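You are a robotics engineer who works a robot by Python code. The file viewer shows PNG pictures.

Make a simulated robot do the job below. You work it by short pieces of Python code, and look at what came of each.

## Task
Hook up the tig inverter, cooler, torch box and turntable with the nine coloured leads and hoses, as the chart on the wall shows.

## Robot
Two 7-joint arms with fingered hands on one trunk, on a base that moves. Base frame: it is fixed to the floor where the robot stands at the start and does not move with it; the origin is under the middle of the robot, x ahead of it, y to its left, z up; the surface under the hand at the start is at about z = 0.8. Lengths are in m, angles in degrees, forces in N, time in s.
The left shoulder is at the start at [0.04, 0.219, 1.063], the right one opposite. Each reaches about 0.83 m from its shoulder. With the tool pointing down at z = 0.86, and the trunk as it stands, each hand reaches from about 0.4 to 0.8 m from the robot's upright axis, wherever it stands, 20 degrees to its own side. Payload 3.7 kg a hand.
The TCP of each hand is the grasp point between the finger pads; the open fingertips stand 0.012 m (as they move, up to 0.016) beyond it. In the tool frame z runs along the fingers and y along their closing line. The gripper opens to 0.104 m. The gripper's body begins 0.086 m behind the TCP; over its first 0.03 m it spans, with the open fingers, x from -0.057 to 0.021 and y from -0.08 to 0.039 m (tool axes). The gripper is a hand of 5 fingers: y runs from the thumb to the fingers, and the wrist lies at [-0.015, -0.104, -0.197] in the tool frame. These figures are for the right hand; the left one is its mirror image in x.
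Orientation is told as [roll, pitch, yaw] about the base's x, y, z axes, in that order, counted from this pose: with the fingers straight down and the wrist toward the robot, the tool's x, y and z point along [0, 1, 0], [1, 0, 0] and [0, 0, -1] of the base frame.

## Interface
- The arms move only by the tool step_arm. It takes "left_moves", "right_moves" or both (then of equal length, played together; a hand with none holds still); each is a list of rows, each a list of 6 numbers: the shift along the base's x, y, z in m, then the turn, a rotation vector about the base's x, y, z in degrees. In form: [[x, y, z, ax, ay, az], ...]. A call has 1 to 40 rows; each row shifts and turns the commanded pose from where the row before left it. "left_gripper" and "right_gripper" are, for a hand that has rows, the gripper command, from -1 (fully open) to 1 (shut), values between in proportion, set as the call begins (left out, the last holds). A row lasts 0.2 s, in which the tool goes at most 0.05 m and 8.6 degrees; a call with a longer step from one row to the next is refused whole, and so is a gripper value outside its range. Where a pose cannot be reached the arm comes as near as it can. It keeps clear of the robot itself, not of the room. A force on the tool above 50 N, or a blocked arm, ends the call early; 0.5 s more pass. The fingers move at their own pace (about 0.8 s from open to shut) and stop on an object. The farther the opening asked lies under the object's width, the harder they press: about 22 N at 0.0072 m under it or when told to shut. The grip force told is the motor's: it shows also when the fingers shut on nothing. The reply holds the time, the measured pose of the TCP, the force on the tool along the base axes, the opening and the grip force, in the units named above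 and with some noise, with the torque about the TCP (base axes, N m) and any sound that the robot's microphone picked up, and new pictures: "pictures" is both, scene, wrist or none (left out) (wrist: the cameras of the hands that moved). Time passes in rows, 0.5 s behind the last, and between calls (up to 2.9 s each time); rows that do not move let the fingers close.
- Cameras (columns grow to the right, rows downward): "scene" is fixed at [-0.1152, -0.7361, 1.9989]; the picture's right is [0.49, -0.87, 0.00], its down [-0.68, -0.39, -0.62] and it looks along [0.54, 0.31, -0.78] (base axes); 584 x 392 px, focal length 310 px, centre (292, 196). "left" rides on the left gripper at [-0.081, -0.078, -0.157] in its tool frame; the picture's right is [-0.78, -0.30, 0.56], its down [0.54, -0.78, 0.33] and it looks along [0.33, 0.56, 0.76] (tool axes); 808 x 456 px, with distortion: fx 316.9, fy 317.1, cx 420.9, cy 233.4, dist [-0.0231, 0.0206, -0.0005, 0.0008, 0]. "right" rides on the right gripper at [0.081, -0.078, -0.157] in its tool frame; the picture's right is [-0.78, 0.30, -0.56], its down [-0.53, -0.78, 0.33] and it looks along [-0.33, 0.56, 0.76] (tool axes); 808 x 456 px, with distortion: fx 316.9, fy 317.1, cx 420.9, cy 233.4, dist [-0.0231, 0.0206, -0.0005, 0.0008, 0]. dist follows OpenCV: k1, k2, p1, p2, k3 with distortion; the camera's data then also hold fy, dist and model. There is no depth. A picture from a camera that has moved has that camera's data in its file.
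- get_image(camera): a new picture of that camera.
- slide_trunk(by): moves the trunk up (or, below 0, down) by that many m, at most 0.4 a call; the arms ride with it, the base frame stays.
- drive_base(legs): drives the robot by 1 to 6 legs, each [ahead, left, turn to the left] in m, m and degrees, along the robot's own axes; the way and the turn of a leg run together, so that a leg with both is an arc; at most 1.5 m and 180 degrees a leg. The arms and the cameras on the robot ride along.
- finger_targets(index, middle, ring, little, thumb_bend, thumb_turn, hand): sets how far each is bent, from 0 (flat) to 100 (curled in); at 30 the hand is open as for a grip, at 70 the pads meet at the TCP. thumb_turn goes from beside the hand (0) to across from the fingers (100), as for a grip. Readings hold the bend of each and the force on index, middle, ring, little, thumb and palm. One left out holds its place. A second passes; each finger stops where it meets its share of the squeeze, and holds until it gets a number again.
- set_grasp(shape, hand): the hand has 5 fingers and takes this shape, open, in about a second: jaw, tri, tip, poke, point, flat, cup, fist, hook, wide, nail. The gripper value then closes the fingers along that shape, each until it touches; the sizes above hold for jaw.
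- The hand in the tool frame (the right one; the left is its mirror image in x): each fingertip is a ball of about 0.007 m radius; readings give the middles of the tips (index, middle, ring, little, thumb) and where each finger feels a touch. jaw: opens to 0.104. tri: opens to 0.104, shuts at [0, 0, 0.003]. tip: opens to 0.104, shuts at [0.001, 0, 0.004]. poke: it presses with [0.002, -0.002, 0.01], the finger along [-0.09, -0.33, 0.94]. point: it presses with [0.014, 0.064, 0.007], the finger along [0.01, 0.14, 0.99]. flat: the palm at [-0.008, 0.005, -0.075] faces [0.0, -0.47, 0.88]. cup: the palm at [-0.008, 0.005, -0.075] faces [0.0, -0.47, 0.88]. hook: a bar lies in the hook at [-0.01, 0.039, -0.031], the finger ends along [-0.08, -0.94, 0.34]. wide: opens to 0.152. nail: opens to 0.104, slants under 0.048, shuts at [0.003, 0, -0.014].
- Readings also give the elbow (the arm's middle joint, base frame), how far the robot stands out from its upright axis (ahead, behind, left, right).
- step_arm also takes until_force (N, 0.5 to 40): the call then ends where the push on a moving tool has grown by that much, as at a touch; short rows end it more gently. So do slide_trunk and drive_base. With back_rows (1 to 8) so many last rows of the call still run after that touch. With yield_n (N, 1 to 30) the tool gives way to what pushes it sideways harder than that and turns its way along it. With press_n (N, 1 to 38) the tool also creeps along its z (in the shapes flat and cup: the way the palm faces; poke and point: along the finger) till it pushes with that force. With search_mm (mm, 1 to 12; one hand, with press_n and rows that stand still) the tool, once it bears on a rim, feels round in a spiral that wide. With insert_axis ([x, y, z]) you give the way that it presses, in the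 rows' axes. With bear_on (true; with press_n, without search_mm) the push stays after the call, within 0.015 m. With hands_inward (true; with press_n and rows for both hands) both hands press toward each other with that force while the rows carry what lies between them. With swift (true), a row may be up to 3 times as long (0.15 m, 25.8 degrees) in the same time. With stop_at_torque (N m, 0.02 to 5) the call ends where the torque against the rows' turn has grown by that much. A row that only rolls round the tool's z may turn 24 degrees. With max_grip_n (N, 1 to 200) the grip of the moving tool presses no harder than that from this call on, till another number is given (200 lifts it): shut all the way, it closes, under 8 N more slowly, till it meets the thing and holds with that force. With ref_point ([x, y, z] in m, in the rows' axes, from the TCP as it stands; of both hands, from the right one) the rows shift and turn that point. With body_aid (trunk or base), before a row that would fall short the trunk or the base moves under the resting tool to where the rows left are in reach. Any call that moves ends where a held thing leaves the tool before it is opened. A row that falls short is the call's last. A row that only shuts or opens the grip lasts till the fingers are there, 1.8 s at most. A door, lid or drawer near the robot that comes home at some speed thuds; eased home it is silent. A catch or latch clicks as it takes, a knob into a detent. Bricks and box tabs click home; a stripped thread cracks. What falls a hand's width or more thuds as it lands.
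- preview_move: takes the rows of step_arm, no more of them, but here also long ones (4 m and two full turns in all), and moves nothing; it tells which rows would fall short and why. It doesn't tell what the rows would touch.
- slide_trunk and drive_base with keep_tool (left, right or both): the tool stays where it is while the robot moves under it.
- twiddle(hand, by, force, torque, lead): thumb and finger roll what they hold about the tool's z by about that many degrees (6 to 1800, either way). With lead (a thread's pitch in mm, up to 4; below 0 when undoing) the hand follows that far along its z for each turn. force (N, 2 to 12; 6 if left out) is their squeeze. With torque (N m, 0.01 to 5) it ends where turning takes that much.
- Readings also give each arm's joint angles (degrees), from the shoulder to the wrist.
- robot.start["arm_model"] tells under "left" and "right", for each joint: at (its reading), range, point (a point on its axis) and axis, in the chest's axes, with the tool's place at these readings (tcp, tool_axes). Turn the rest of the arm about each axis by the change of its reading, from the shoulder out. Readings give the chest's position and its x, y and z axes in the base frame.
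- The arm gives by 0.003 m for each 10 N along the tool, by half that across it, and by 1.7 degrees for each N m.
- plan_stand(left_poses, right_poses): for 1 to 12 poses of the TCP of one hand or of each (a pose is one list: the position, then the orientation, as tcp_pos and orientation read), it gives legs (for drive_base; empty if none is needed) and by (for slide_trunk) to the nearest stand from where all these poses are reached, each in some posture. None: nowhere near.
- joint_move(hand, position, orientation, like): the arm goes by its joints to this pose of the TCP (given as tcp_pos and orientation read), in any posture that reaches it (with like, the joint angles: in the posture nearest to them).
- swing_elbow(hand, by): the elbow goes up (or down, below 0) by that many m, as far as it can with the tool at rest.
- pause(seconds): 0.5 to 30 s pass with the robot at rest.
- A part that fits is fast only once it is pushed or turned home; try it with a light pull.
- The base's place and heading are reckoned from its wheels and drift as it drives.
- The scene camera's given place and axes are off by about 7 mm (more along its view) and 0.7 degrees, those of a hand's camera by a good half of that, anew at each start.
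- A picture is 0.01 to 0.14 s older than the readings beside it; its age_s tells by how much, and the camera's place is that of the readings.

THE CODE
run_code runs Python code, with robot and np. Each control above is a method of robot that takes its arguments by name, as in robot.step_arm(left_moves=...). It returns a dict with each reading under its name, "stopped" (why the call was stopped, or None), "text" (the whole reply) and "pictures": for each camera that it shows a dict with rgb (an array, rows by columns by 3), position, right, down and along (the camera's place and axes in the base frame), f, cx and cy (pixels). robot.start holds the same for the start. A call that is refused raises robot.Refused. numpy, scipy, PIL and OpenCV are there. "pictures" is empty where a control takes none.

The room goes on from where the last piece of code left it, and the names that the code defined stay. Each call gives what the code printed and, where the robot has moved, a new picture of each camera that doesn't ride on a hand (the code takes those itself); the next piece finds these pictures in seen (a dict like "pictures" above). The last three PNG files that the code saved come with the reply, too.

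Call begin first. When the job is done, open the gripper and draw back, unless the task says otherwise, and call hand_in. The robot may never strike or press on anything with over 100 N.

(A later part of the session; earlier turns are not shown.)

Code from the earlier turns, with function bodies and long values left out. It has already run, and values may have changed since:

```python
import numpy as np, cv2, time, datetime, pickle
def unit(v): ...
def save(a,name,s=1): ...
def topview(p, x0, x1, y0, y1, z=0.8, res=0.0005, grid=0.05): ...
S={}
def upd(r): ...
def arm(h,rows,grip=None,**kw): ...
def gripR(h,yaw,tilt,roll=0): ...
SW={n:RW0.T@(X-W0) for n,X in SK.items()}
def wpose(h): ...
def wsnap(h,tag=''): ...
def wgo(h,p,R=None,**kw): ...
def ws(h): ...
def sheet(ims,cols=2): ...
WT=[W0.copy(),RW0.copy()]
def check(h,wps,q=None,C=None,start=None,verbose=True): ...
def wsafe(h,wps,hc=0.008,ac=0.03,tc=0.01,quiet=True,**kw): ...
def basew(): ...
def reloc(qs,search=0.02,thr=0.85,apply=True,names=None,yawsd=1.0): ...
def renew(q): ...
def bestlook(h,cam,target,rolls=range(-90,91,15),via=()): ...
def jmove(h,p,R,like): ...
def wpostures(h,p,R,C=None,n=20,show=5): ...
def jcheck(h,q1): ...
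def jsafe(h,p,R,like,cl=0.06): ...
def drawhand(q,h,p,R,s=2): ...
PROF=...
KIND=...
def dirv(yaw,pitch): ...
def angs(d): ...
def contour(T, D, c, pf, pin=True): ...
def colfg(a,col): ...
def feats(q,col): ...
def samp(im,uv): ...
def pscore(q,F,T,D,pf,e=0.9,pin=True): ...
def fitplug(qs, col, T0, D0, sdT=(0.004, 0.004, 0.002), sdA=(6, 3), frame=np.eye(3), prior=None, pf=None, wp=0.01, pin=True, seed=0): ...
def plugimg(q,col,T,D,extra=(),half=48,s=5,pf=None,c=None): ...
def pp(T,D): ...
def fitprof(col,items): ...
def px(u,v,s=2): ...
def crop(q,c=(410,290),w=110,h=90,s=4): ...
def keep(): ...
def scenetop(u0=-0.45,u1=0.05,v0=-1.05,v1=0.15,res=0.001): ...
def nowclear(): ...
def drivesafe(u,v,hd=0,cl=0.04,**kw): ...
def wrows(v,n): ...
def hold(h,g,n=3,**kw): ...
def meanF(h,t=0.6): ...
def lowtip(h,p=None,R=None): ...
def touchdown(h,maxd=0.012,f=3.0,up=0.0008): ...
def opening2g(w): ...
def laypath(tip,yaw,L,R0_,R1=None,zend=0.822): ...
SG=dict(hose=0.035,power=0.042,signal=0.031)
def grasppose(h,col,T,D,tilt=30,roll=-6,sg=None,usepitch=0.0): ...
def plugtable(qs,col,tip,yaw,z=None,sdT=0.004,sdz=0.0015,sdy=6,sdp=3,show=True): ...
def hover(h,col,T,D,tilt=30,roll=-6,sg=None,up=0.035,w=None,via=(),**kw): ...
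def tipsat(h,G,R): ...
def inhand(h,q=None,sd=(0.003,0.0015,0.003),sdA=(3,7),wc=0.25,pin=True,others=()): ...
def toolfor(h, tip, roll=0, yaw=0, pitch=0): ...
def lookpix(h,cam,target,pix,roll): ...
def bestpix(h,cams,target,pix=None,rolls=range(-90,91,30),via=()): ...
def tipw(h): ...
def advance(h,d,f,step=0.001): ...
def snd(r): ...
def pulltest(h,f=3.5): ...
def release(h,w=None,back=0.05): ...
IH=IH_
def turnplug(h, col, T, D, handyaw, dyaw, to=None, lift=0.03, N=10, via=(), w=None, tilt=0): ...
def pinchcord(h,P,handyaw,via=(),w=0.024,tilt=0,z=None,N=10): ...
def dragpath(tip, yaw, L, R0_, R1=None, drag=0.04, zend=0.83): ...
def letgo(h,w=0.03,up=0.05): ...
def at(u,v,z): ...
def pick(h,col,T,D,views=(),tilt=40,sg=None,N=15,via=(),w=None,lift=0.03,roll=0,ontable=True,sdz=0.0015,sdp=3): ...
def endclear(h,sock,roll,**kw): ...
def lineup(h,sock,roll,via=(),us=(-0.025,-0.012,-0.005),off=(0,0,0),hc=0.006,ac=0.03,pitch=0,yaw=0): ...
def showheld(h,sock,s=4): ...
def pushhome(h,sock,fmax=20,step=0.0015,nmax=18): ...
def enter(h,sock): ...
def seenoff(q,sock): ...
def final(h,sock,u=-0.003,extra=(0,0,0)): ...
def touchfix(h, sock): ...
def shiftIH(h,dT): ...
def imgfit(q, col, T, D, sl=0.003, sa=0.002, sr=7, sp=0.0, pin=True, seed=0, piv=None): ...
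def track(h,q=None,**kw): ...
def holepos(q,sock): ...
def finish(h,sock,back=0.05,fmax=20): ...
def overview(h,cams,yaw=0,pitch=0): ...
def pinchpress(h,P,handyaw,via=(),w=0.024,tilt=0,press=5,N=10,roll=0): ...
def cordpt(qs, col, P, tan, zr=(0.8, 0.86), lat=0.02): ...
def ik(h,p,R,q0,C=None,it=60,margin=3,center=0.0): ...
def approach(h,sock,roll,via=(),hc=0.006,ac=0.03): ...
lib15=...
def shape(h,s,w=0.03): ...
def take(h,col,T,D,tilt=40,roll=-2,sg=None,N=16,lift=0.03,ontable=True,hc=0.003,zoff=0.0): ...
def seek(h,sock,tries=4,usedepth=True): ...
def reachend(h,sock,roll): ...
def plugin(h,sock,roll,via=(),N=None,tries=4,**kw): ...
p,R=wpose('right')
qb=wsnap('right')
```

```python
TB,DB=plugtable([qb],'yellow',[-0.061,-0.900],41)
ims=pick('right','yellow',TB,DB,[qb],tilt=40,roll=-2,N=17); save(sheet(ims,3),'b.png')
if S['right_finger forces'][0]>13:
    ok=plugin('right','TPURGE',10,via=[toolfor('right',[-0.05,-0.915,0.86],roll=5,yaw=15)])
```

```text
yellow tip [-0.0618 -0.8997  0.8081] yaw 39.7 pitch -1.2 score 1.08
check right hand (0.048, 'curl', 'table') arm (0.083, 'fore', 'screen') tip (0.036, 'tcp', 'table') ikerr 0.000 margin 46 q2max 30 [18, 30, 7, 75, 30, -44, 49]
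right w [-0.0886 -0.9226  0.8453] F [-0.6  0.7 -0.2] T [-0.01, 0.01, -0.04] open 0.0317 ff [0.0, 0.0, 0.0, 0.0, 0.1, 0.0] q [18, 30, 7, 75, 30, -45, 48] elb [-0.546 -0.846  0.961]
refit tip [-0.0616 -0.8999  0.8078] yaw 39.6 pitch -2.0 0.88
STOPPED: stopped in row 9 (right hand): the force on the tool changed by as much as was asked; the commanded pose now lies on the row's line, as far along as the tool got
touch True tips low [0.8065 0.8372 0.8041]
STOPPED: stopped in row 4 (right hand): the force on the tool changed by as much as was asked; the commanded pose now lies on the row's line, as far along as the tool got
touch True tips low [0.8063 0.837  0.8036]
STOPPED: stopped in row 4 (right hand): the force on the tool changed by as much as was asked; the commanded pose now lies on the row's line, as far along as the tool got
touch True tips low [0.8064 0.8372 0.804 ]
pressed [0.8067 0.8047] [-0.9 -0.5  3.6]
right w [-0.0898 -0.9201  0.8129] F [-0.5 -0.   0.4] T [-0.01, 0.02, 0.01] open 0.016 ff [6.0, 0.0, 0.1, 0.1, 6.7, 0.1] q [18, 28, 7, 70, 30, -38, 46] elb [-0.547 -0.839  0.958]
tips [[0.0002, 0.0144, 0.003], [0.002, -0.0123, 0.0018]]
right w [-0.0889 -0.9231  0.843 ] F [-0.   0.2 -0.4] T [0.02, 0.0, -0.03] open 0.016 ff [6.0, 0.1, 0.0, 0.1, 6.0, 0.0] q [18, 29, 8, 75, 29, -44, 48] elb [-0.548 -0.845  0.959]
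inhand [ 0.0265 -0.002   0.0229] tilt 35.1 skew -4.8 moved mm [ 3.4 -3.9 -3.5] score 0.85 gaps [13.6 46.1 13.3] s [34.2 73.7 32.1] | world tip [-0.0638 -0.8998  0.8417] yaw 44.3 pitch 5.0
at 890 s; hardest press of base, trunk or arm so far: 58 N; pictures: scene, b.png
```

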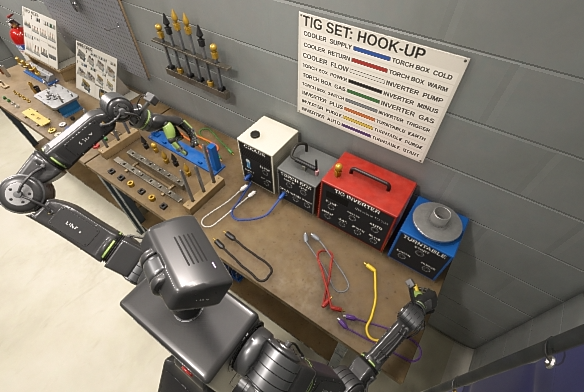

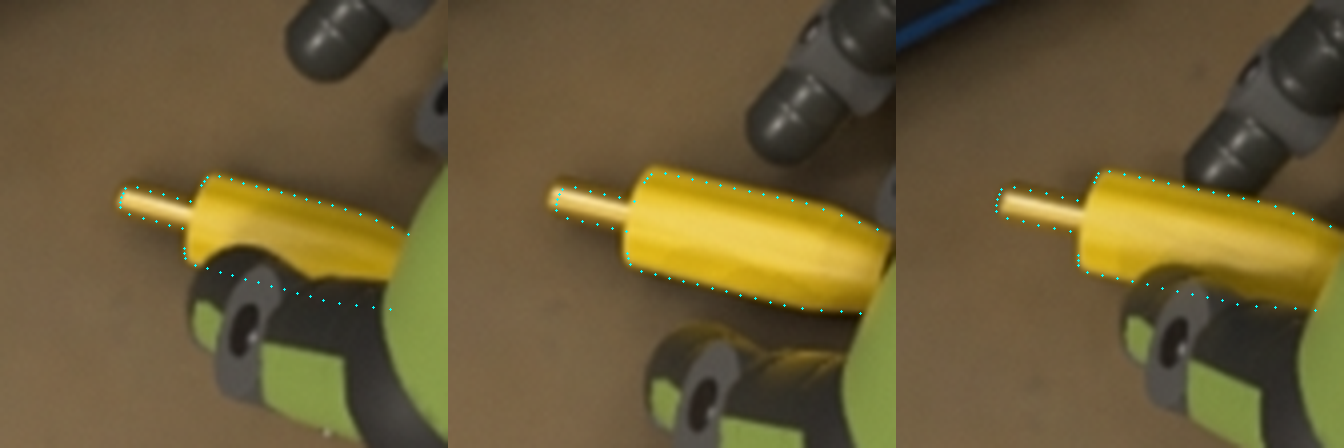

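```python
h='right'; p,R=wpose(h); wgo(h,[p[0],p[1],0.819],R,step=0.008); touchdown(h,0.008,f=2.5,up=0)
hold(h,opening2g(0.03),3); arm(h,wrows([0,0,0.004],1))
touchdown(h,0.01,f=5,up=0); upd(robot.pause(seconds=0.8)); print(S['text'].split('right_tcp_pos')[1].split('trunk travel')[0]); print(lowtip(h))
qa=wsnap(h); save(crop(qa,c=(440,290),w=90,h=80,s=5),'a.png')
```

```text
touch False tips low [0.8038 0.8437 0.8048]
STOPPED: stopped in row 6 (right hand): the force on the tool changed by as much as was asked; the commanded pose now lies on the row's line, as far along as the tool got
touch True tips low [0.8041 0.8371 0.8036]
: [0.5274, -0.9041, 0.8124]
right_orientation: [40.5, -2.3, -54.6]
right_ft_force: [1.1, -0.8, 2.4]
right_mean force: [-0.1, -0.08, 2.87]
right_ft_torque: [0.07, 0.05, 0.01]
right_opening: 0.0309
right_finger_force: 0.0
right_shape: tip
right_bend: [58.0, 93.0, 95.0, 96.0, 59.0, 100.0]
right_finger forces: [0.0, 0.0, 0.0, 0.0, 2.8, 0.0]
right_fingertips: [[0.0001, 0.0223, 0.0041], [-0.0074, -0.004, -0.047], [-0.025, -0.0073, -0.056], [-0.0364, -0.0081, -0.063], [0.0, -0.023, 0.0029]]
right_touch: [-, -, -, -, [-0.0052, -0.0243, 0.0116]]
right_joint angles: [17.6, 28.3, 7.1, 70.0, 30.2, -38.7, 45.8]
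right_elbow: [0.0763, -0.7895, 0.9518]

[0.8043 0.8372 0.8033]
at 898 s; hardest press of base, trunk or arm so far: 58 N; pictures: scene, a.png
```

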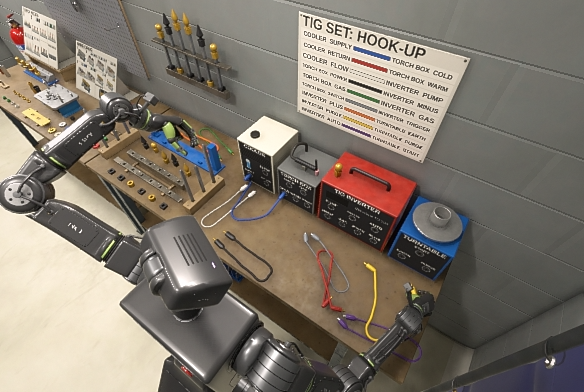

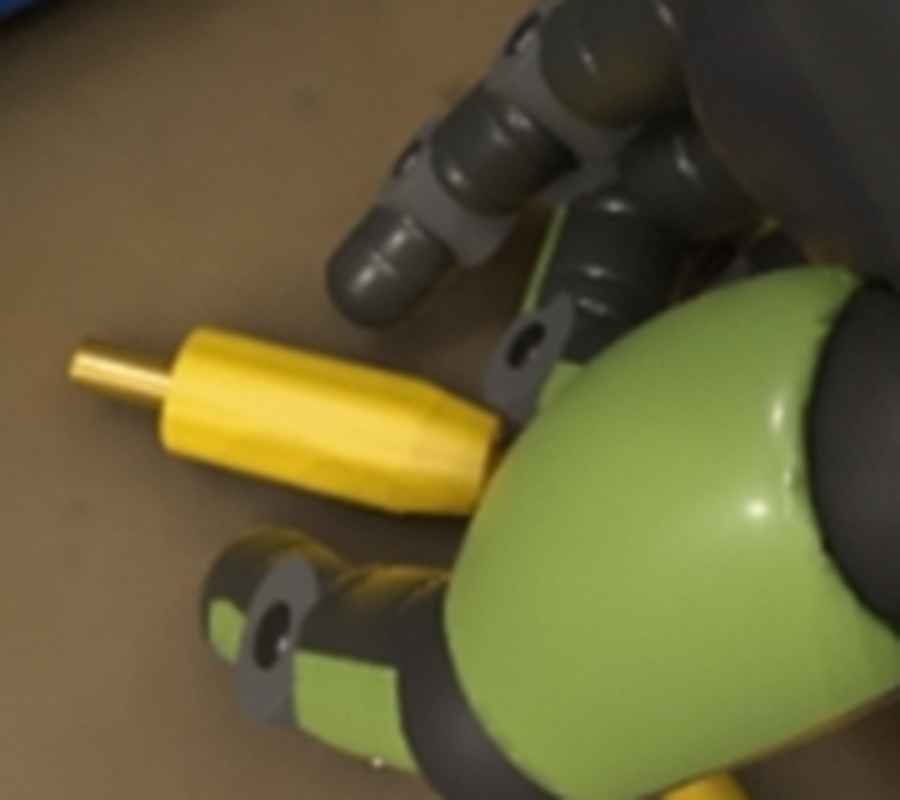

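View /workdir/runs/start0/lib1.py

```text
     1	
     2	import numpy as np, cv2, time, datetime, pickle
     3	from PIL import Image, ImageDraw
     4	from scipy.spatial.transform import Rotation as Rot
     5	from scipy.optimize import least_squares
     6	np.set_printoptions(precision=4,suppress=True,linewidth=160)
     7	R0=np.array([[0,1,0],[1,0,0],[0,0,-1.]]).T
     8	def ori2R(o): return Rot.from_euler('xyz',o,degrees=True).as_matrix()@R0
     9	def R2ori(R): return Rot.from_matrix(R@R0.T).as_euler('xyz',degrees=True)
    10	def Rx(a): return Rot.from_euler('x',a,degrees=True).as_matrix()
    11	def Ry(a): return Rot.from_euler('y',a,degrees=True).as_matrix()
    12	def Rz(a): return Rot.from_euler('z',a,degrees=True).as_matrix()
    13	def unit(v):
    14	    v=np.array(v,float); return v/np.linalg.norm(v)
    15	def camK(p):
    16	    K=np.array([[p['f'],0,p['cx']],[0,p.get('fy',p['f']),p['cy']],[0,0,1.]])
    17	    d=np.array(p.get('dist',np.zeros(5)),float)
    18	    return K,d
    19	def camR(p):
    20	    M=np.array([p['right'],p['down'],p['along']],float).T
    21	    u,s,vt=np.linalg.svd(M); return u@vt
    22	def ray(p,uv):
    23	    K,d=camK(p)
    24	    n=cv2.undistortPoints(np.array(uv,float).reshape(-1,1,2),K,d).reshape(-1,2)
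    25	    v=np.c_[n,np.ones(len(n))]@camR(p).T
    26	    v/=np.linalg.norm(v,axis=1)[:,None]
    27	    return v[0] if np.ndim(uv)==1 else v
    28	def onplane(p,uv,val,ax=2):
    29	    v=ray(p,uv); o=np.array(p['position'])
    30	    t=(val-o[ax])/v[...,ax]
    31	    return o+v*np.expand_dims(t,-1)
    32	def proj(p,X):
    33	    K,d=camK(p); X=np.array(X,float)
    34	    Xc=(X.reshape(-1,3)-p['position'])@camR(p)
    35	    x=Xc[:,0]/Xc[:,2]; y=Xc[:,1]/Xc[:,2]; r2=x*x+y*y
    36	    k=1+d[0]*r2+d[1]*r2*r2
    37	    xd=x*k+2*d[2]*x*y+d[3]*(r2+2*x*x); yd=y*k+d[2]*(r2+2*y*y)+2*d[3]*x*y
    38	    uv=np.c_[K[0,0]*xd+K[0,2],K[1,1]*yd+K[1,2]]
    39	    uv[Xc[:,2]<=0.005]=-9999
    40	    return uv[0] if X.ndim==1 else uv
    41	def tri(obs):
    42	    A=np.zeros((3,3)); b=np.zeros(3)
    43	    for p,uv in obs:
    44	        v=ray(p,uv); M=np.eye(3)-np.outer(v,v); A+=M; b+=M@p['position']
    45	    X=np.linalg.solve(A,b)
    46	    return X,[np.round(proj(p,X)-np.array(uv),1) for p,uv in obs]
    47	def rect(p,o,ex,ey,w,h,res,interp=cv2.INTER_CUBIC):
    48	    # picture of a plane: pixel (i,j) -> o+ex*i*res+ey*j*res
    49	    nx,ny=int(round(w/res)),int(round(h/res))
    50	    I,J=np.meshgrid(np.arange(nx),np.arange(ny))
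    51	    X=np.array(o)+I.reshape(-1,1)*res*np.array(ex)+J.reshape(-1,1)*res*np.array(ey)
    52	    uv=proj(p,X).astype(np.float32)
    53	    uv=np.clip(uv,-10000,10000)
    54	    return cv2.remap(p['rgb'],uv[:,0].reshape(ny,nx),uv[:,1].reshape(ny,nx),interp)
    55	def save(a,name,s=1):
    56	    im=Image.fromarray(a) if isinstance(a,np.ndarray) else a
    57	    if s!=1: im=im.resize((int(im.width*s),int(im.height*s)),Image.LANCZOS)
    58	    im.save(name)
    59	def topview(p,x0,x1,y0,y1,z=0.8,res=0.0005,grid=0.05):
    60	    # up = +x, left = +y
    61	    a=rect(p,[x1,y1,z],[0,-1,0],[-1,0,0],y1-y0,x1-x0,res)
    62	    im=Image.fromarray(a); d=ImageDraw.Draw(im,'RGBA')
    63	    if grid:
    64	        for x in np.arange(np.ceil(x0/grid)*grid,x1,grid):
    65	            j=(x1-x)/res; d.line([0,j,im.width,j],fill=(0,255,255,70)); d.text((2,j-11),'%.2f'%x,fill=(0,255,255,255))
    66	        for y in np.arange(np.ceil(y0/grid)*grid,y1,grid):
    67	            i=(y1-y)/res; d.line([i,0,i,im.height],fill=(0,255,255,70)); d.text((i+2,2),'%.2f'%y,fill=(0,255,255,255))
    68	    return im
    69	def frontview(p,x,y0,y1,z0,z1,res=0.0005,grid=0.05):
    70	    a=rect(p,[x,y1,z1],[0,-1,0],[0,0,-1],y1-y0,z1-z0,res)
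    71	    im=Image.fromarray(a); d=ImageDraw.Draw(im,'RGBA')
    72	    if grid:
    73	        for z in np.arange(np.ceil(z0/grid)*grid,z1,grid):
    74	            j=(z1-z)/res; d.line([0,j,im.width,j],fill=(0,255,255,70)); d.text((2,j-11),'%.2f'%z,fill=(0,255,255,255))
    75	        for y in np.arange(np.ceil(y0/grid)*grid,y1,grid):
    76	            i=(y1-y)/res; d.line([i,0,i,im.height],fill=(0,255,255,70)); d.text((i+2,2),'%.2f'%y,fill=(0,255,255,255))
    77	    return im
    78	
```

View /workdir/runs/start0/lib2.py

```text
     1	
     2	S={}
     3	LOG=[]
     4	def upd(r):
     5	    for k,v in r.items():
     6	        if k not in('pictures',): S[k]=v
     7	    if r.get('stopped'): print('STOPPED:',r['stopped'])
     8	    return r
     9	def pose(h): return np.array(S[h+'_tcp_pos'],float),ori2R(S[h+'_orientation'])
    10	def st(h):
    11	    print(h,'pos',np.array(S[h+'_tcp_pos']),'ori',S[h+'_orientation'],'F',S[h+'_ft_force'],'T',S[h+'_ft_torque'],'open',S[h+'_opening'],'ff',S[h+'_finger forces'],'q',np.round(S[h+'_joint angles']).astype(int).tolist(),'elb',S[h+'_elbow'])
    12	def mkrows(p0,R0_,p1,R1,step=0.04,ang=7.5,nmin=1):
    13	    dp=np.array(p1)-p0; rv=Rot.from_matrix(R1@R0_.T).as_rotvec(degrees=True)
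    14	    n=int(max(nmin,np.ceil(np.linalg.norm(dp)/step),np.ceil(np.linalg.norm(rv)/ang)))
    15	    return [list(map(float,np.r_[dp/n,rv/n]))]*n
    16	def pathrows(h,wps,step=0.04,ang=7.5):
    17	    p,R=pose(h); rows=[]
    18	    for p1,R1 in wps:
    19	        if R1 is None: R1=R
    20	        if p1 is None: p1=p
    21	        rows+=mkrows(p,R,p1,R1,step,ang); p,R=np.array(p1,float),R1
    22	    return rows
    23	def arm(h,rows,grip=None,**kw):
    24	    a={h+'_moves':[list(map(float,r)) for r in rows]}
    25	    if grip is not None: a[h+'_gripper']=float(grip)
    26	    a.update(kw)
    27	    return upd(robot.step_arm(**a))
    28	def preview(h,wps,step=0.04,ang=7.5):
    29	    rows=pathrows(h,wps,step,ang)
    30	    if len(rows)>40: rows=pathrows(h,wps,0.2,25)
    31	    return robot.preview_move(**{h+'_moves':rows})
    32	def path(h,wps,step=0.04,ang=7.5,grip=None,**kw):
    33	    rows=pathrows(h,wps,step,ang)
    34	    for i in range(0,len(rows),40):
    35	        r=arm(h,rows[i:i+40],grip,**kw)
    36	        if r.get('stopped'): break
    37	    return r
    38	def go(h,p,R=None,**kw): return path(h,[(p,R)],**kw)
    39	def err(h,p,R):
    40	    p0,Rr=pose(h)
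    41	    return np.linalg.norm(p0-p),np.degrees(Rot.from_matrix(R@Rr.T).magnitude())
    42	CAMP={'right':np.array([0.081,-0.078,-0.157]),'left':np.array([-0.081,-0.078,-0.157])}
    43	CAMR={}
    44	def lookpose(h,cam,target,roll=0):
    45	    a=unit(np.array(target)-cam); r=unit(np.cross(a,[0,0,1])); d=np.cross(a,r)
    46	    C=np.array([r,d,a]).T@Rz(roll)
    47	    R=C@CAMR[h].T
    48	    return np.array(cam)-R@CAMP[h],R
    49	def gripR(h,yaw,tilt,roll=0):
    50	    B=np.diag([1,-1,-1.]) if h=='right' else np.diag([-1,1,-1.])
    51	    return Rz(yaw)@Rx(roll)@Ry(-tilt)@B
    52	AM=robot.start['arm_model']
    53	def fk(h,q,allj=False):
    54	    m=AM[h]; R=np.eye(3); t=np.zeros(3); pts=[]; axs=[]
    55	    for i in range(7):
    56	        p=R@np.array(m['point'][i])+t; a=R@unit(m['axis'][i]); pts.append(p); axs.append(a)
    57	        Q=Rot.from_rotvec(a*np.radians(q[i]-m['at'][i])).as_matrix()
    58	        R=Q@R; t=Q@(t-p)+p
    59	    tcp=R@np.array(m['tcp'])+t; Rt=R@np.array(m['tool_axes']).T
    60	    return (tcp,Rt,np.array(pts),np.array(axs)) if allj else (tcp,Rt)
    61	def chest(): return np.array(S['chest position']),np.array(S['chest axes']).T
    62	
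```

View /workdir/runs/start0/lib3.py

```text
     1	
     2	QR={h:np.array(AM[h]['range'],float) for h in ['left','right']}
     3	def _rod(a,th):
     4	    K=np.array([[0,-a[2],a[1]],[a[2],0,-a[0]],[-a[1],a[0],0]])
     5	    return np.eye(3)+np.sin(th)*K+(1-np.cos(th))*K@K
     6	_AM={h:(np.array(AM[h]['point']),np.array([unit(a) for a in AM[h]['axis']]),np.array(AM[h]['at']),np.array(AM[h]['tcp']),np.array(AM[h]['tool_axes']).T) for h in ['left','right']}
     7	def fk(h,q,allj=False):
     8	    P,A,at,tcp,Rt=_AM[h]; R=np.eye(3); t=np.zeros(3); pts=np.zeros((7,3)); axs=np.zeros((7,3))
     9	    for i in range(7):
    10	        p=R@P[i]+t; a=R@A[i]; pts[i]=p; axs[i]=a
    11	        Q=_rod(a,np.radians(q[i]-at[i])); R=Q@R; t=Q@(t-p)+p
    12	    return (R@tcp+t,R@Rt,pts,axs) if allj else (R@tcp+t,R@Rt)
    13	def ik(h,p,R,q0,C=None,it=60,margin=3,center=0.0):
    14	    c,Rc=C if C is not None else chest()
    15	    p=Rc.T@(np.array(p)-c); R=Rc.T@R; q=np.array(q0,float); lo,hi=QR[h][:,0]+margin,QR[h][:,1]-margin
    16	    for k in range(it):
    17	        t,Rt,pts,axs=fk(h,q,True)
    18	        E=R@Rt.T; rv=cv2.Rodrigues(E)[0].ravel()
    19	        e=np.r_[p-t,0.3*rv]
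    20	        if np.linalg.norm(e)<3e-4 and (center==0 or k>25): break
    21	        J=np.r_[np.cross(axs,t-pts).T,0.3*axs.T]
    22	        for _ in range(2):
    23	            Ji=J.T@np.linalg.inv(J@J.T+1e-4*np.eye(6)); dq=np.degrees(Ji@e)
    24	            bad=((q<=lo)&(dq<0))|((q>=hi)&(dq>0))
    25	            if not bad.any(): break
    26	            J=J*(~bad)
    27	        if center and k<20:
    28	            u=(q-(lo+hi)/2)/((hi-lo)/2); dq+=(np.eye(7)-Ji@J)@(-center*u**3*20)
    29	        m=np.abs(dq).max()
    30	        if m>20: dq*=20/m
    31	        q=np.clip(q+dq,lo,hi)
    32	    t,Rt,pts,axs=fk(h,q,True)
    33	    e=np.linalg.norm(np.r_[p-t,0.3*cv2.Rodrigues(R@Rt.T)[0].ravel()])
    34	    return q,e,pts@Rc.T+c
    35	def margin(h,q): return float(np.min(np.minimum(q-QR[h][:,0],QR[h][:,1]-q)))
    36	def postures(h,p,R,C=None,n=30,seed=0):
    37	    rng=np.random.default_rng(seed); out=[]
    38	    for i in range(n):
    39	        q,e,pts=ik(h,p,R,rng.uniform(QR[h][:,0],QR[h][:,1])*0.8,C,center=1.0)
    40	        if e<1e-3 and not any(np.abs(q-o[0]).max()<25 for o in out): out.append((q,pts))
    41	    out.sort(key=lambda o:-margin(h,o[0]))
    42	    return out
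    43	
    44	_ik=ik
    45	def ik(h,p,R,q0,C=None,it=60,margin=3,center=0.0):
    46	    q,e,pts=_ik(h,p,R,q0,C,it,margin,center)
    47	    if e>0.002 and q[3]<15:
    48	        q1=np.array(q0,float); q1[3]=30; r=_ik(h,p,R,q1,C,it*2,margin,center)
    49	        if r[1]<e: return r
    50	    return q,e,pts
    51	
```

View /workdir/runs/start0/lib4.py

```text
     1	
     2	PICS=[]
     3	def snap(h,tag=''):
     4	    r=upd(robot.pause(seconds=0.5))
     5	    p=dict(robot.get_image(camera=h)['pictures'][h])
     6	    p['hand']=h; p['tag']=tag; p['tcp']=pose(h); p['base']=list(S['robot x, y, heading']); p['q']=list(S[h+'_joint angles']); p['tips']=np.array(S[h+'_fingertips']); p['epoch']=EPOCH
     7	    PICS.append(p); p['id']=len(PICS)-1
     8	    return p
     9	EPOCH=0
    10	
```

View /workdir/runs/start0/lib5.py

```text
     1	
     2	MACH=dict(cooler=['FLOW','RETURN','SUPPLY'],torch=['SWITCH','TGAS','COLD','WARM','POWER'],inv=['PUMP','TRIGGER','AUTO','MINUS','IGAS','IPURGE','PLUS'],turn=['START','EARTH','TPURGE'])
     3	MOF={s:m for m,v in MACH.items() for s in v}
     4	def lum(p): return p['rgb'].astype(np.float32).mean(2)
     5	def findring(p,X,yaw,search=0.012,RR=0.0147,res=0.0004,show=False):
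     6	    ex=Rz(yaw)@[0,-1,0]; ey=np.array([0,0,-1.]); H=search+RR+0.005
     7	    n=int(H/res); H=n*res
     8	    o=np.array(X)-ex*H-ey*H
     9	    uv=proj(p,np.array([X,X+ex*RR,X-ex*RR,X+ey*RR,X-ey*RR]))
    10	    if (uv<3).any() or (uv[:,0]>p['rgb'].shape[1]-3).any() or (uv[:,1]>p['rgb'].shape[0]-3).any(): return None
    11	    a=rect(p,o,ex,ey,(2*n+1)*res,(2*n+1)*res,res); g=a.astype(np.float32).mean(2)
    12	    m=int((RR+0.0045)/res); I,J=np.meshgrid(np.arange(-m,m+1),np.arange(-m,m+1)); r=np.hypot(I,J)*res
    13	    T=np.exp(-((r-RR)/0.0014)**2).astype(np.float32); M=((r>RR-0.006)&(r<RR+0.004)).astype(np.float32)
    14	    T0=(T-(T*M).sum()/M.sum())*M
    15	    num=cv2.matchTemplate(g,T0,cv2.TM_CCORR); s1=cv2.matchTemplate(g,M,cv2.TM_CCORR); s2=cv2.matchTemplate(g*g,M,cv2.TM_CCORR)
    16	    c=num/np.sqrt(np.maximum(s2-s1*s1/M.sum(),1)*(T0*T0).sum())
    17	    j,i=np.unravel_index(np.argmax(c),c.shape); sc=c[j,i]
    18	    if not(0<i<c.shape[1]-1 and 0<j<c.shape[0]-1): return None
    19	    di=0.5*(c[j,i-1]-c[j,i+1])/(c[j,i-1]-2*sc+c[j,i+1]); dj=0.5*(c[j-1,i]-c[j+1,i])/(c[j-1,i]-2*sc+c[j+1,i])
    20	    Y=o+ex*(i+di+m)*res+ey*(j+dj+m)*res
    21	    return dict(X=Y,uv=proj(p,Y),sc=float(sc),img=a,c=(i+di+m,j+dj+m))
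    22	
```

View /workdir/runs/start0/lib6.py

```text
     1	
     2	# work in the bench frame; WT=(origin, rotation) of it in the odometry frame
     3	def w2b(p): return WT[0]+np.array(p,float)@WT[1].T
     4	def b2w(p): return (np.array(p,float)-WT[0])@WT[1]
     5	def wpose(h):
     6	    p,R=pose(h); return b2w(p),WT[1].T@R
     7	def wcam(p):
     8	    q=campose_from(p,MOUNT[p['hand']]); o,Rw=p['WT']
     9	    q['position']=Rw.T@(q['position']-o)
    10	    for k in('right','down','along'): q[k]=Rw.T@q[k]
    11	    C=camR(q); x6=MOUNT[p['hand']]; CR=CAMR0[p['hand']]@Rot.from_rotvec(x6[3:]).as_matrix()
    12	    R=C@CR.T; q['wtcp']=(q['position']-R@(CAMP0[p['hand']]+x6[:3]),R)
    13	    return q
    14	def wsnap(h,tag=''):
    15	    p=snap(h,tag); p['WT']=(WT[0].copy(),WT[1].copy()); return wcam(p)
    16	def wscene():
    17	    q=dict(robot.get_image(camera='scene')['pictures']['scene']); q.update(SCN); return q
    18	def wwps(wps): return [(None if p is None else w2b(p),None if R is None else WT[1]@R) for p,R in wps]
    19	def wpath(h,wps,**kw): return path(h,wwps(wps),**kw)
    20	def wgo(h,p,R=None,**kw): return wpath(h,[(p,R)],**kw)
    21	def wprev(h,wps,**kw):
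    22	    t=preview(h,wwps(wps),**kw)['text']; ok='every row is in reach' in t
    23	    if not ok: print('PREVIEW:',t)
    24	    return ok
    25	def wsafe(h,wps,**kw):
    26	    if not wprev(h,wps,**{k:v for k,v in kw.items() if k in('step','ang')}): raise RuntimeError('not in reach')
    27	    r=wpath(h,wps,**kw)
    28	    if r.get('stopped'): raise RuntimeError('stopped: '+str(r['stopped']))
    29	    return r
    30	def ws(h):
    31	    p,R=wpose(h); print(h,'w',p,'F',(np.array(S[h+'_ft_force'])@WT[1]).round(1),'T',S[h+'_ft_torque'],'open',S[h+'_opening'],'ff',S[h+'_finger forces'],'q',np.round(S[h+'_joint angles']).astype(int).tolist(),'elb',b2w(S[h+'_elbow']).round(3))
    32	def sheet(ims,cols=2):
    33	    ims=[np.array(i) for i in ims]
    34	    H=max(i.shape[0] for i in ims); Wd=max(i.shape[1] for i in ims)
    35	    ims=[np.pad(i,((0,H-i.shape[0]),(0,Wd-i.shape[1]),(0,0))) for i in ims]
    36	    while len(ims)%cols: ims.append(np.zeros_like(ims[0]))
    37	    return np.vstack([np.hstack(ims[i:i+cols]) for i in range(0,len(ims),cols)])
    38	def downlook(h,cam,yaw=0,pitch=0):
    39	    # camera looking down, picture's up toward yaw; pitch>0 looks a bit toward that way
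    40	    C=Rz(yaw)@Ry(-pitch)@np.array([[0,-1,0],[-1,0,0],[0,0,-1.]]).T
    41	    R=C@CAMR0[h].T; return np.array(cam)-R@CAMP0[h],R
    42	
```

View /workdir/runs/start0/lib7.py

```text
     1	
     2	BOX=dict(table=[-0.395,0.205,-1.02,2.5,0.74,0.80],wall=[0.205,0.5,-2,3,0,3],chart=[0.195,0.3,-0.8,-0.15,1.15,1.65],
     3	 cooler=[0,0.2,-0.187,0.012,0.8,1.068],cap=[0.04,0.085,-0.07,-0.025,1.06,1.085],torch=[0,0.2,-0.405,-0.21,0.8,1.008],
     4	 torchtop=[0.035,0.17,-0.385,-0.22,1.0,1.10],inv=[0,0.2,-0.745,-0.432,0.8,1.068],handle=[0.095,0.12,-0.68,-0.50,1.06,1.112],
     5	 turn=[0,0.2,-0.967,-0.771,0.8,1.008],platter=[0.01,0.19,-0.96,-0.78,1.0,1.04],tube=[0.06,0.13,-0.90,-0.835,1.0,1.085],
     6	 block=[-0.317,-0.082,0.057,0.105,0.8,0.842],rod1=[-0.137,-0.119,0.071,0.089,0.8,1.09],rod2=[-0.208,-0.19,0.072,0.09,0.8,1.025],rod3=[-0.28,-0.262,0.074,0.092,0.8,1.062],
     7	 postR=[-0.04,0.0,0.145,0.18,0.8,0.965],postL=[-0.045,-0.005,0.635,0.67,0.8,0.975],plate=[-0.068,0.012,0.14,0.68,0.8,0.812],
     8	 shelf=[0.148,0.21,0.195,0.65,1.105,1.55],parts=[-0.38,-0.085,0.13,0.70,0.8,0.90],rodsL=[-0.32,-0.08,0.70,0.80,0.8,1.10],
     9	 finial=[-0.165,-0.133,-0.306,-0.274,0.8,0.865],screen=[-2,0.2,-1.5,-1.2,0,2])
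    10	def boxd(P,b):
    11	    b=np.array(b).reshape(3,2); d=np.maximum(b[:,0]-P,P-b[:,1])
    12	    return np.linalg.norm(np.maximum(d,0),axis=1)+np.minimum(d.max(1),0)
    13	HS=[('wrist',[-0.015,-0.104,-0.197],0.06),('neck',[-0.015,-0.07,-0.15],0.045),('neck',[-0.017,-0.045,-0.118],0.04),('palm',[-0.017,-0.015,-0.088],0.04),('knuck',[0.005,0.022,-0.06],0.019),('knuck',[-0.02,0.022,-0.06],0.019),('knuck',[-0.04,0.02,-0.06],0.019),('curl',[-0.027,0.008,-0.04],0.011),('curl',[-0.04,0.005,-0.05],0.011),('thumb',[0.003,-0.035,-0.05],0.018),('cam',[0.087,-0.086,-0.170],0.024),('stalk',[0.05,-0.08,-0.16],0.012)]
    14	def handspheres(h,p,R):
    15	    m=np.array([1 if h=='right' else -1,1,1])
    16	    return [(n,p+R@(np.array(c)*m),r) for n,c,r in HS]
    17	def armspheres(pts):
    18	    o=[('upper',pts[1]+(pts[3]-pts[1])*t,0.065) for t in np.linspace(0.1,1,7)]
    19	    o+=[('fore',pts[3]+(pts[5]-pts[3])*t,0.055) for t in np.linspace(0.1,0.95,9)]
    20	    return o
    21	def clear(sph,skip=()):
    22	    P=np.array([s[1] for s in sph]); r=np.array([s[2] for s in sph]); best=(9,'','')
    23	    for n,b in BOX.items():
    24	        if n in skip: continue
    25	        d=boxd(P,b)-r; i=d.argmin()
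    26	        if d[i]<best[0]: best=(round(float(d[i]),3),sph[i][0],n)
    27	    return best
    28	def wchest():
    29	    c,Rc=chest(); return b2w(c),WT[1].T@Rc
    30	def armpts(h):
    31	    c,Rc=wchest(); t,Rt,pts,axs=fk(h,S[h+'_joint angles'],True); return pts@Rc.T+c
    32	def check(h,wps,q=None,C=None,start=None,verbose=True):
    33	    p,R=start or wpose(h); q=np.array(S[h+'_joint angles'] if q is None else q); C=C or wchest()
    34	    bh=ba=bt=(9,'',''); worst=0; mm=999; q2=0
    35	    for p1,R1 in wps:
    36	        p1=p if p1 is None else np.array(p1,float); R1=R if R1 is None else R1
    37	        rv=Rot.from_matrix(R1@R.T).as_rotvec(); n=int(max(1,np.ceil(np.linalg.norm(p1-p)/0.02),np.ceil(np.linalg.norm(rv)/0.1)))
    38	        for k in range(1,n+1):
    39	            pp=p+(p1-p)*k/n; RR=Rot.from_rotvec(rv*k/n).as_matrix()@R
    40	            q,e,pts=ik(h,pp,RR,q,C,it=20,margin=1); worst=max(worst,e); mm=min(mm,margin(h,q)); q2=max(q2,q[1])
    41	            bh=min(bh,clear(handspheres(h,pp,RR))); ba=min(ba,clear(armspheres(pts)))
    42	            bt=min(bt,clear([('tcp',pp+RR@[0,0,0.003],0.008)]))
    43	        p,R=p1,R1
    44	    if verbose: print('check',h,'hand',bh,'arm',ba,'tip',bt,'ikerr %.3f margin %d q2max %d'%(worst,mm,q2),np.round(q).astype(int).tolist())
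    45	    return dict(hand=bh,arm=ba,tip=bt,err=worst,margin=mm,q=q,q2=q2)
    46	def wsafe(h,wps,hc=0.008,ac=0.03,tc=0.01,quiet=True,**kw):
    47	    c=check(h,wps,verbose=not quiet)
    48	    if c['hand'][0]<hc or c['arm'][0]<ac or c['tip'][0]<tc: raise RuntimeError('too close: %s'%c)
    49	    if h=='right' and c['q2']>86: raise RuntimeError('shoulder near its flip: %s'%c)
    50	    if not wprev(h,wps,**{k:v for k,v in kw.items() if k in('step','ang')}): raise RuntimeError('not in reach')
    51	    r=wpath(h,wps,**kw)
    52	    if r.get('stopped'): raise RuntimeError('stopped: '+str(r['stopped']))
    53	    return r
    54	def basew():
    55	    b=S['robot x, y, heading']; p=b2w([b[0],b[1],0]); return p[0],p[1],b[2]-np.degrees(np.arctan2(WT[1][1,0],WT[1][0,0]))
    56	def driveto(u,v,hd=0,**kw):
    57	    u0,v0,h0=basew(); d=np.array([u-u0,v-v0,0]); dh=hd-h0
    58	    d=Rz(-(h0+dh/2))@d
    59	    r=upd(robot.drive_base(legs=[[float(d[0]),float(d[1]),float(dh)]],**kw)); print('base',np.round(basew(),3)); return r
    60	def reloc(qs,search=0.02,thr=0.85,apply=True,names=None,yawsd=1.0):
    61	    ob=[(q,n,uv) for q in qs for n,uv,s,d in ringobs(q,names=names,search=search,thr=thr)]
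    62	    if len(ob)<2: print('reloc: too few rings',len(ob)); return None
    63	    c=np.mean([SW[n] for q,n,uv in ob],0)*[1,1,0]
    64	    def Tf(x,X): return Rz(x[2])@(X-c)+c+[x[0],x[1],x[3]]
    65	    def f(x): return np.r_[np.ravel([(proj(q,Tf(x,SW[n]))-uv)/0.3 for q,n,uv in ob]),x[0]/0.02,x[1]/0.02,x[2]/yawsd,x[3]/0.002]
    66	    s=least_squares(f,np.zeros(4),loss='soft_l1',x_scale=[1e-3,1e-3,0.1,1e-3]); x=s.x
    67	    print('reloc n=%d rms %.2f px  du %.1f dv %.1f mm yaw %.2f dz %.1f'%(len(ob),0.3*np.sqrt(np.mean(f(x)[:-4]**2)),x[0]*1e3,x[1]*1e3,x[2],x[3]*1e3),sorted(set(o[1] for o in ob)))
    68	    if apply:
    69	        o=w2b(Tf(x,np.zeros(3))); WT[1]=WT[1]@Rz(x[2]); WT[0]=o
    70	    return x
    71	def renew(q):
    72	    PICS[q['id']]['WT']=(WT[0].copy(),WT[1].copy()); return wcam(PICS[q['id']])
    73	
```

View /workdir/runs/start0/lib8.py

```text
     1	
     2	def bestlook(h,cam,target,rolls=range(-90,91,15),via=()):
     3	    best=None
     4	    for ro in rolls:
     5	        tp,tR=lookpose(h,np.array(cam,float),target,ro); c=check(h,list(via)+[(tp,tR)],verbose=False)
     6	        if c['err']>0.002 or c['hand'][0]<0.015 or c['arm'][0]<0.04: continue
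     7	        sc=min(margin(h,c['q']),35)+min(c['margin'],15)+100*min(c['arm'][0],0.1)-abs(ro)*0.03
     8	        if best is None or sc>best[0]: best=(sc,ro,tp,tR,c)
     9	    if best is None: raise RuntimeError('no view')
    10	    return best[2],best[3]
    11	def jmove(h,p,R,like):
    12	    return upd(robot.joint_move(hand=h,position=[float(a) for a in w2b(p)],orientation=[float(a) for a in R2ori(WT[1]@R)],like=[float(a) for a in like]))
    13	def wpostures(h,p,R,C=None,n=20,show=5):
    14	    o=postures(h,p,R,C or wchest(),n=n)
    15	    for q,pts in o[:show]: print('   ',np.round(q).astype(int).tolist(),round(margin(h,q)),'elb',pts[3].round(2),clear(armspheres(pts)))
    16	    return o
    17	
    18	def jcheck(h,q1):
    19	    q0=np.array(S[h+'_joint angles']); c,Rc=wchest(); b=(9,'',''); T=[]
    20	    for t in np.linspace(0,1,25):
    21	        tcp,Rt,pts,_=fk(h,q0+(np.array(q1)-q0)*t,True); tcp=Rc@tcp+c; T.append(tcp)
    22	        b=min(b,clear(handspheres(h,tcp,Rc@Rt)+armspheres(pts@Rc.T+c)+[('tcp',tcp,0.03)]))
    23	    T=np.array(T); print('jcheck',b,T.min(0).round(2),T.max(0).round(2)); return b
    24	def jsafe(h,p,R,like,cl=0.06):
    25	    q,e,_=ik(h,p,R,like,wchest()); print(np.round(q),round(e,4))
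    26	    if e>0.002 or jcheck(h,q)[0]<cl: raise RuntimeError('joint path bad')
    27	    r=jmove(h,p,R,q); ws(h); return r
    28	
    29	def nowclear():
    30	    return {h:(clear(armspheres(armpts(h))),clear(handspheres(h,*wpose(h)))) for h in('left','right')}
    31	def drivesafe(u,v,hd=0,cl=0.04,**kw):
    32	    u0,v0,h0=basew(); b=(9,)
    33	    for h in('left','right'):
    34	        sp=armspheres(armpts(h))+handspheres(h,*wpose(h))+[('tcp',wpose(h)[0],0.02)]
    35	        for t in np.linspace(0,1,12)[1:]:
    36	            Q=Rz((hd-h0)*t); o0=np.array([u0,v0,0]); o=o0+t*np.array([u-u0,v-v0,0])
    37	            b=min(b,clear([(h+' '+n,Q@(c-o0)+o,r) for n,c,r in sp]))
    38	    print('drive clearance',b)
    39	    if b[0]<cl or u>-0.65: raise RuntimeError('drive too close')
    40	    r=driveto(u,v,hd,**kw)
    41	    if r.get('stopped'): raise RuntimeError(r['stopped'])
    42	    return r
    43	
    44	def lookpix(h,cam,target,pix,roll):
    45	    a=unit(np.array(target)-cam); r=unit(np.cross(a,[0,0,1])); d=np.cross(a,r); C=np.array([r,d,a]).T@Rz(roll)
    46	    n=unit([(pix[0]-420.9)/317,(pix[1]-233.4)/317,1]); ax=np.cross(n,[0,0,1]); Q=Rot.from_rotvec(unit(ax)*np.arcsin(np.linalg.norm(ax))).as_matrix()
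    47	    R=C@Q@CAMR0[h].T; return np.array(cam)-R@CAMP0[h],R
    48	def bestpix(h,cams,target,pix=None,rolls=range(-90,91,30),via=()):
    49	    pix=pix or ((600,230) if h=='left' else (240,230)); best=None; o='left' if h=='right' else 'right'
    50	    oth=handspheres(o,*wpose(o))+armspheres(armpts(o))+[('tcp',wpose(o)[0],0.04)]; OP=np.array([s[1] for s in oth]); Or=np.array([s[2] for s in oth])
    51	    for cam in cams:
    52	      for ro in rolls:
    53	        tp,tR=lookpix(h,np.array(cam,float),target,pix,ro)
    54	        dd=min((np.linalg.norm(OP-c,axis=1)-Or-r).min() for n,c,r in handspheres(h,tp,tR)+[('tcp',tp,0.035)])
    55	        if dd<0.03: continue
    56	        c=check(h,list(via)+[(tp,tR)],verbose=False)
    57	        if c['err']>0.002 or c['hand'][0]<0.025 or c['arm'][0]<0.05 or c['tip'][0]<0.04: continue
    58	        sc=min(margin(h,c['q']),30)+min(c['margin'],15)+100*min(c['arm'][0],0.1)-abs(ro)*0.03
    59	        if best is None or sc>best[0]: best=(sc,ro,tp,tR,cam)
    60	    if best is None: raise RuntimeError('no view')
    61	    print('view',best[1],best[4]); return best[2],best[3]
    62	
```

View /workdir/runs/start0/lib9.py

```text
     1	
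     2	from scipy.ndimage import map_coordinates, gaussian_filter
     3	# pin length, pin radius, body radius, length of the cylinder, of the taper, end radius, cable radius
     4	PROF=dict(hose=[0.014,0.003,0.009,0.027,0.013,0.0062,0.0045],power=[0.014,0.0043,0.012,0.037,0.015,0.007,0.005],signal=[0.008,0.0058,0.010,0.028,0.012,0.005,0.003])
     5	KIND=dict(blue='hose',red='hose',yellow='hose',green='hose',black='power',orange='power',white='signal',grey='signal',purple='signal')
     6	def dirv(yaw,pitch):
     7	    y,p=np.radians(yaw),np.radians(pitch); return np.stack([np.cos(p)*np.cos(y),np.cos(p)*np.sin(y),np.sin(p)],-1)
     8	def angs(d): return np.degrees(np.arctan2(d[1],d[0])),np.degrees(np.arcsin(np.clip(d[2],-1,1)))
     9	def contour(T,D,c,pf,pin=True):
    10	    # T,D: (N,3) tip and direction; returns points and outward normals (N,M,3) and kind of each
    11	    lp,rp,rb,lc,lt,re,rc=pf
    12	    v=T-D*(lp+lc/2)-c; n=np.cross(D,v); n/=np.linalg.norm(n,axis=1)[:,None]
    13	    m=np.cross(n,D); m*=np.sign((m*v).sum(1))[:,None]
    14	    sg=-np.sign((D*v).sum(1))[:,None]*-1.0
    15	    # the half of an end circle that shows as outline
    16	    vh=v/np.linalg.norm(v,axis=1)[:,None]; Dp=D-vh*(D*vh).sum(1)[:,None]; Dp/=np.linalg.norm(Dp,axis=1)[:,None]
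    17	    m=m*np.sign((m*Dp).sum(1)+1e-9)[:,None]
    18	    P=[];N=[];K=[]
    19	    for s,r,k in [(s,rp,0) for s in np.linspace(0.0015,lp-0.003,5)]+[(s,rb,1) for s in np.linspace(lp+0.001,lp+lc-0.001,11)]+[(lp+lc+lt*t,rb+(re-rb)*t,1) for t in np.linspace(0.15,0.9,4)]:
    20	        for g in(1,-1): P.append(T-D*s+g*r*n); N.append(g*n); K.append(k)
    21	    for a in np.radians([-45,-20,0,20,45]): P.append(T+rp*(np.sin(a)*n+np.cos(a)*m)); N.append(Dp); K.append(0)
    22	    for f in [-0.9,-0.8,-0.7,0.7,0.8,0.9]: P.append(T-D*lp+rb*(f*n+np.sqrt(1-f*f)*m)); N.append(Dp); K.append(1)
    23	    P=np.stack(P,1);N=np.stack(N,1);K=np.array(K)
    24	    if not pin: P,N,K=P[:,K==1],N[:,K==1],K[K==1]
    25	    return P,N,K
    26	def colfg(a,col):
    27	    R,G,B=a[...,0],a[...,1],a[...,2]; s=R+G+B+15; r,g,b=R/s,G/s,B/s; L=s/3
    28	    def ramp(x,a,b): return np.clip((x-a)/(b-a),0,1)
    29	    if col=='blue': return ramp(b-r,-0.08,0.25)
    30	    if col=='red': return ramp(r-g,0.10,0.40)*ramp(g-b,0.14,0.08)
    31	    if col=='orange': return ramp(r-b,0.2,0.42)*ramp(r-g,0.10,0.22)
    32	    if col=='yellow': return ramp(g-b,0.12,0.28)*ramp(L,60,110)
    33	    if col=='green': return ramp(g-r,-0.03,0.15)*ramp(b-r,-0.14,-0.08)
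    34	    if col=='purple': return ramp(b-g,-0.03,0.14)*ramp(r-g,0,0.06)
    35	    if col=='white': return ramp(L,120,200)
    36	    if col=='grey': return ramp(r-b,0.11,0.03)*ramp(L,55,105)
    37	    if col=='black': return ramp(r-b,0.15,0.04)*ramp(L,100,65)
    38	    if col=='brass': return ramp(r-b,0.2,0.38)*ramp(L,50,90)
    39	    if col=='steel': return ramp(r-b,0.13,0.04)*ramp(L,50,90)
    40	def feats(q,col):
    41	    a=q['rgb'].astype(np.float32)
    42	    return dict(rgb=np.sqrt(a+8),fg=colfg(a,col),pin=colfg(a,'steel' if KIND[col]=='signal' else 'brass'))
    43	def samp(im,uv):
    44	    sh=uv.shape; u=uv.reshape(-1,2).astype(np.float32); n=len(u); w=1000; pad=(-n)%w
    45	    u=np.r_[np.clip(u,-10,5000),np.zeros((pad,2),np.float32)].reshape(-1,w,2)
    46	    o=cv2.remap(im,u[...,0].copy(),u[...,1].copy(),cv2.INTER_LINEAR,borderMode=cv2.BORDER_REPLICATE)
    47	    return o.reshape((-1,)+im.shape[2:])[:n].reshape(sh[:-1]+im.shape[2:])
    48	def pscore(q,F,T,D,pf,e=0.9,pin=True):
    49	    P,N,K=contour(T,D,q['position'],pf,pin); de=e*np.linalg.norm(T.mean(0)-q['position'])/q['f']
    50	    ui=proj(q,(P-N*de).reshape(-1,3)).reshape(P.shape[:2]+(2,)); uo=proj(q,(P+N*de).reshape(-1,3)).reshape(P.shape[:2]+(2,))
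    51	    g=np.linalg.norm(samp(F['rgb'],ui)-samp(F['rgb'],uo),axis=-1); g=g/(g+2.5)
    52	    fi=np.where(K==1,samp(F['fg'],ui),samp(F['pin'],ui)); fo=np.where(K==1,samp(F['fg'],uo),samp(F['pin'],uo))
    53	    return (g*(0.3+fi)+0.8*(fi-fo)).mean(1)
    54	def fitplug(qs,col,T0,D0,sdT=(0.004,0.004,0.002),sdA=(6,3),frame=np.eye(3),prior=None,pf=None,wp=0.01,pin=True,seed=0):
    55	    # the mid-point of the body and two angles are searched, in the axes of frame
    56	    pf=pf or PROF[KIND[col]]; sm=pf[0]+pf[3]*0.6; rng=np.random.default_rng(seed)
    57	    Fs=[feats(q,col) for q in qs]; M0=np.array(T0)-np.array(D0)*sm; y0,p0=angs(frame.T@D0)
    58	    sd0=np.r_[sdT,sdA]; mu=np.zeros(5); C=np.diag(sd0**2)
    59	    def un(X):
    60	        D=dirv(y0+X[:,3],p0+X[:,4])@frame.T; return M0+X[:,:3]@frame.T+D*sm,D
    61	    for it in range(14):
    62	        X=rng.multivariate_normal(mu,C,1500 if it<3 else 400); T,D=un(X); e=[2.5,2.0,1.5,1.2][it] if it<4 else 0.9
    63	        s=np.mean([pscore(q,F,T,D,pf,e,pin) for q,F in zip(qs,Fs)],0); s0=s.copy(); s=s-wp*((X/sd0)**2).sum(1)
    64	        if prior is not None: s=s-prior(T,D)
    65	        i=np.argsort(-s)[:40]; mu=X[i].mean(0); C=np.cov(X[i].T)*1.6+np.diag((sd0*0.01)**2)
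    66	    T,D=un(mu[None]); return T[0],D[0],float(s0[i].mean())
    67	def plugimg(q,col,T,D,extra=(),half=48,s=5,pf=None,c=None):
    68	    pf=pf or PROF[KIND[col]]; P,N,K=contour(np.array([T]),np.array([D]),q['position'],pf)
    69	    c=proj(q,T-D*0.02) if c is None else c; x0,y0=int(c[0]-half),int(c[1]-half)
    70	    im=Image.fromarray(q['rgb']).crop((x0,y0,x0+2*half,y0+2*half)).resize((2*half*s,2*half*s),Image.LANCZOS); d=ImageDraw.Draw(im)
    71	    for uv in proj(q,P[0]):
    72	        u=(uv-[x0,y0]+0.5)*s; d.ellipse([u[0]-1,u[1]-1,u[0]+1,u[1]+1],fill=(0,255,255))
    73	    for X in extra:
    74	        u=(proj(q,X)-[x0,y0]+0.5)*s; d.line([u[0]-5,u[1],u[0]+5,u[1]],fill=(255,0,255)); d.line([u[0],u[1]-5,u[0],u[1]+5],fill=(255,0,255))
    75	    return np.array(im)
    76	def pp(T,D): return 'tip %s yaw %.1f pitch %.1f'%(np.round(T,4),*angs(D))
    77	
    78	PROF.update(hose=[0.0145,0.003,0.0083,0.0265,0.012,0.0063,0.0045],power=[0.016,0.004,0.0115,0.038,0.014,0.007,0.005],signal=[0.009,0.005,0.009,0.028,0.011,0.0052,0.003])
    79	def px(u,v,s=2): return (np.array([u,v])+0.5)/s-0.5
    80	def crop(q,c=(410,290),w=110,h=90,s=4):
    81	    im=Image.fromarray(q['rgb']).crop((int(c[0]-w),int(c[1]-h),int(c[0]+w),int(c[1]+h)))
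    82	    return np.array(im.resize((int(im.width*s),int(im.height*s)),Image.LANCZOS))
    83	def keep():
    84	    pickle.dump({k:globals()[k] for k in ['SW','WT','MOUNT','CAMP0','CAMR0','BOX','SCN','FIN0','FINP','PROF']},open('state.pkl','wb'))
    85	def scenetop(u0=-0.45,u1=0.05,v0=-1.05,v1=0.15,res=0.001): return topview(wscene(),u0,u1,v0,v1,z=0.808,res=res,grid=0.1)
    86	
```

View /workdir/runs/start0/lib10.py

```text
     1	
     2	def wrows(v,n):
     3	    return [list(WT[1]@np.array(v,float))+[0,0,0]]*n
     4	def hold(h,g,n=3,**kw): return arm(h,[[0]*6]*n,grip=g,**kw)
     5	def meanF(h,t=0.6):
     6	    upd(robot.pause(seconds=t)); return np.array(S[h+'_mean force'])@WT[1]
     7	def lowtip(h,p=None,R=None):
     8	    if p is None: p,R=wpose(h)
     9	    t=np.array(S[h+'_fingertips'])[[0,1,4]]@R.T+p
    10	    return t[:,2]-0.007
    11	def touchdown(h,maxd=0.012,f=3.0,up=0.0008):
    12	    n=int(round(maxd/0.001)); r=arm(h,wrows([0,0,-0.001],n),until_force=f)
    13	    hit=bool(r.get('stopped')); print('touch',hit,'tips low',lowtip(h))
    14	    if hit and up: arm(h,wrows([0,0,up],1))
    15	    return hit
    16	def opening2g(w): return 1-2*w/0.104
    17	
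    18	def laypath(tip,yaw,L,R0_,R1=None,zend=0.822):
    19	    d=-dirv(yaw,0); tip=np.array([tip[0],tip[1],0.]); w=[]
    20	    pts=[(0,L+0.012),(0.035,L-0.012),(0.10,L-0.04),(0.17,L*0.72),(L*0.76,L*0.48),(L*0.93,L*0.2),(L-0.003,zend-0.805)]
    21	    for k,(du,h) in enumerate(pts):
    22	        R=R0_ if R1 is None else Rot.from_rotvec(Rot.from_matrix(R1@R0_.T).as_rotvec()*k/(len(pts)-1)).as_matrix()@R0_
    23	        w.append((tip+d*du+[0,0,0.805+h],R))
    24	    return w
    25	
```

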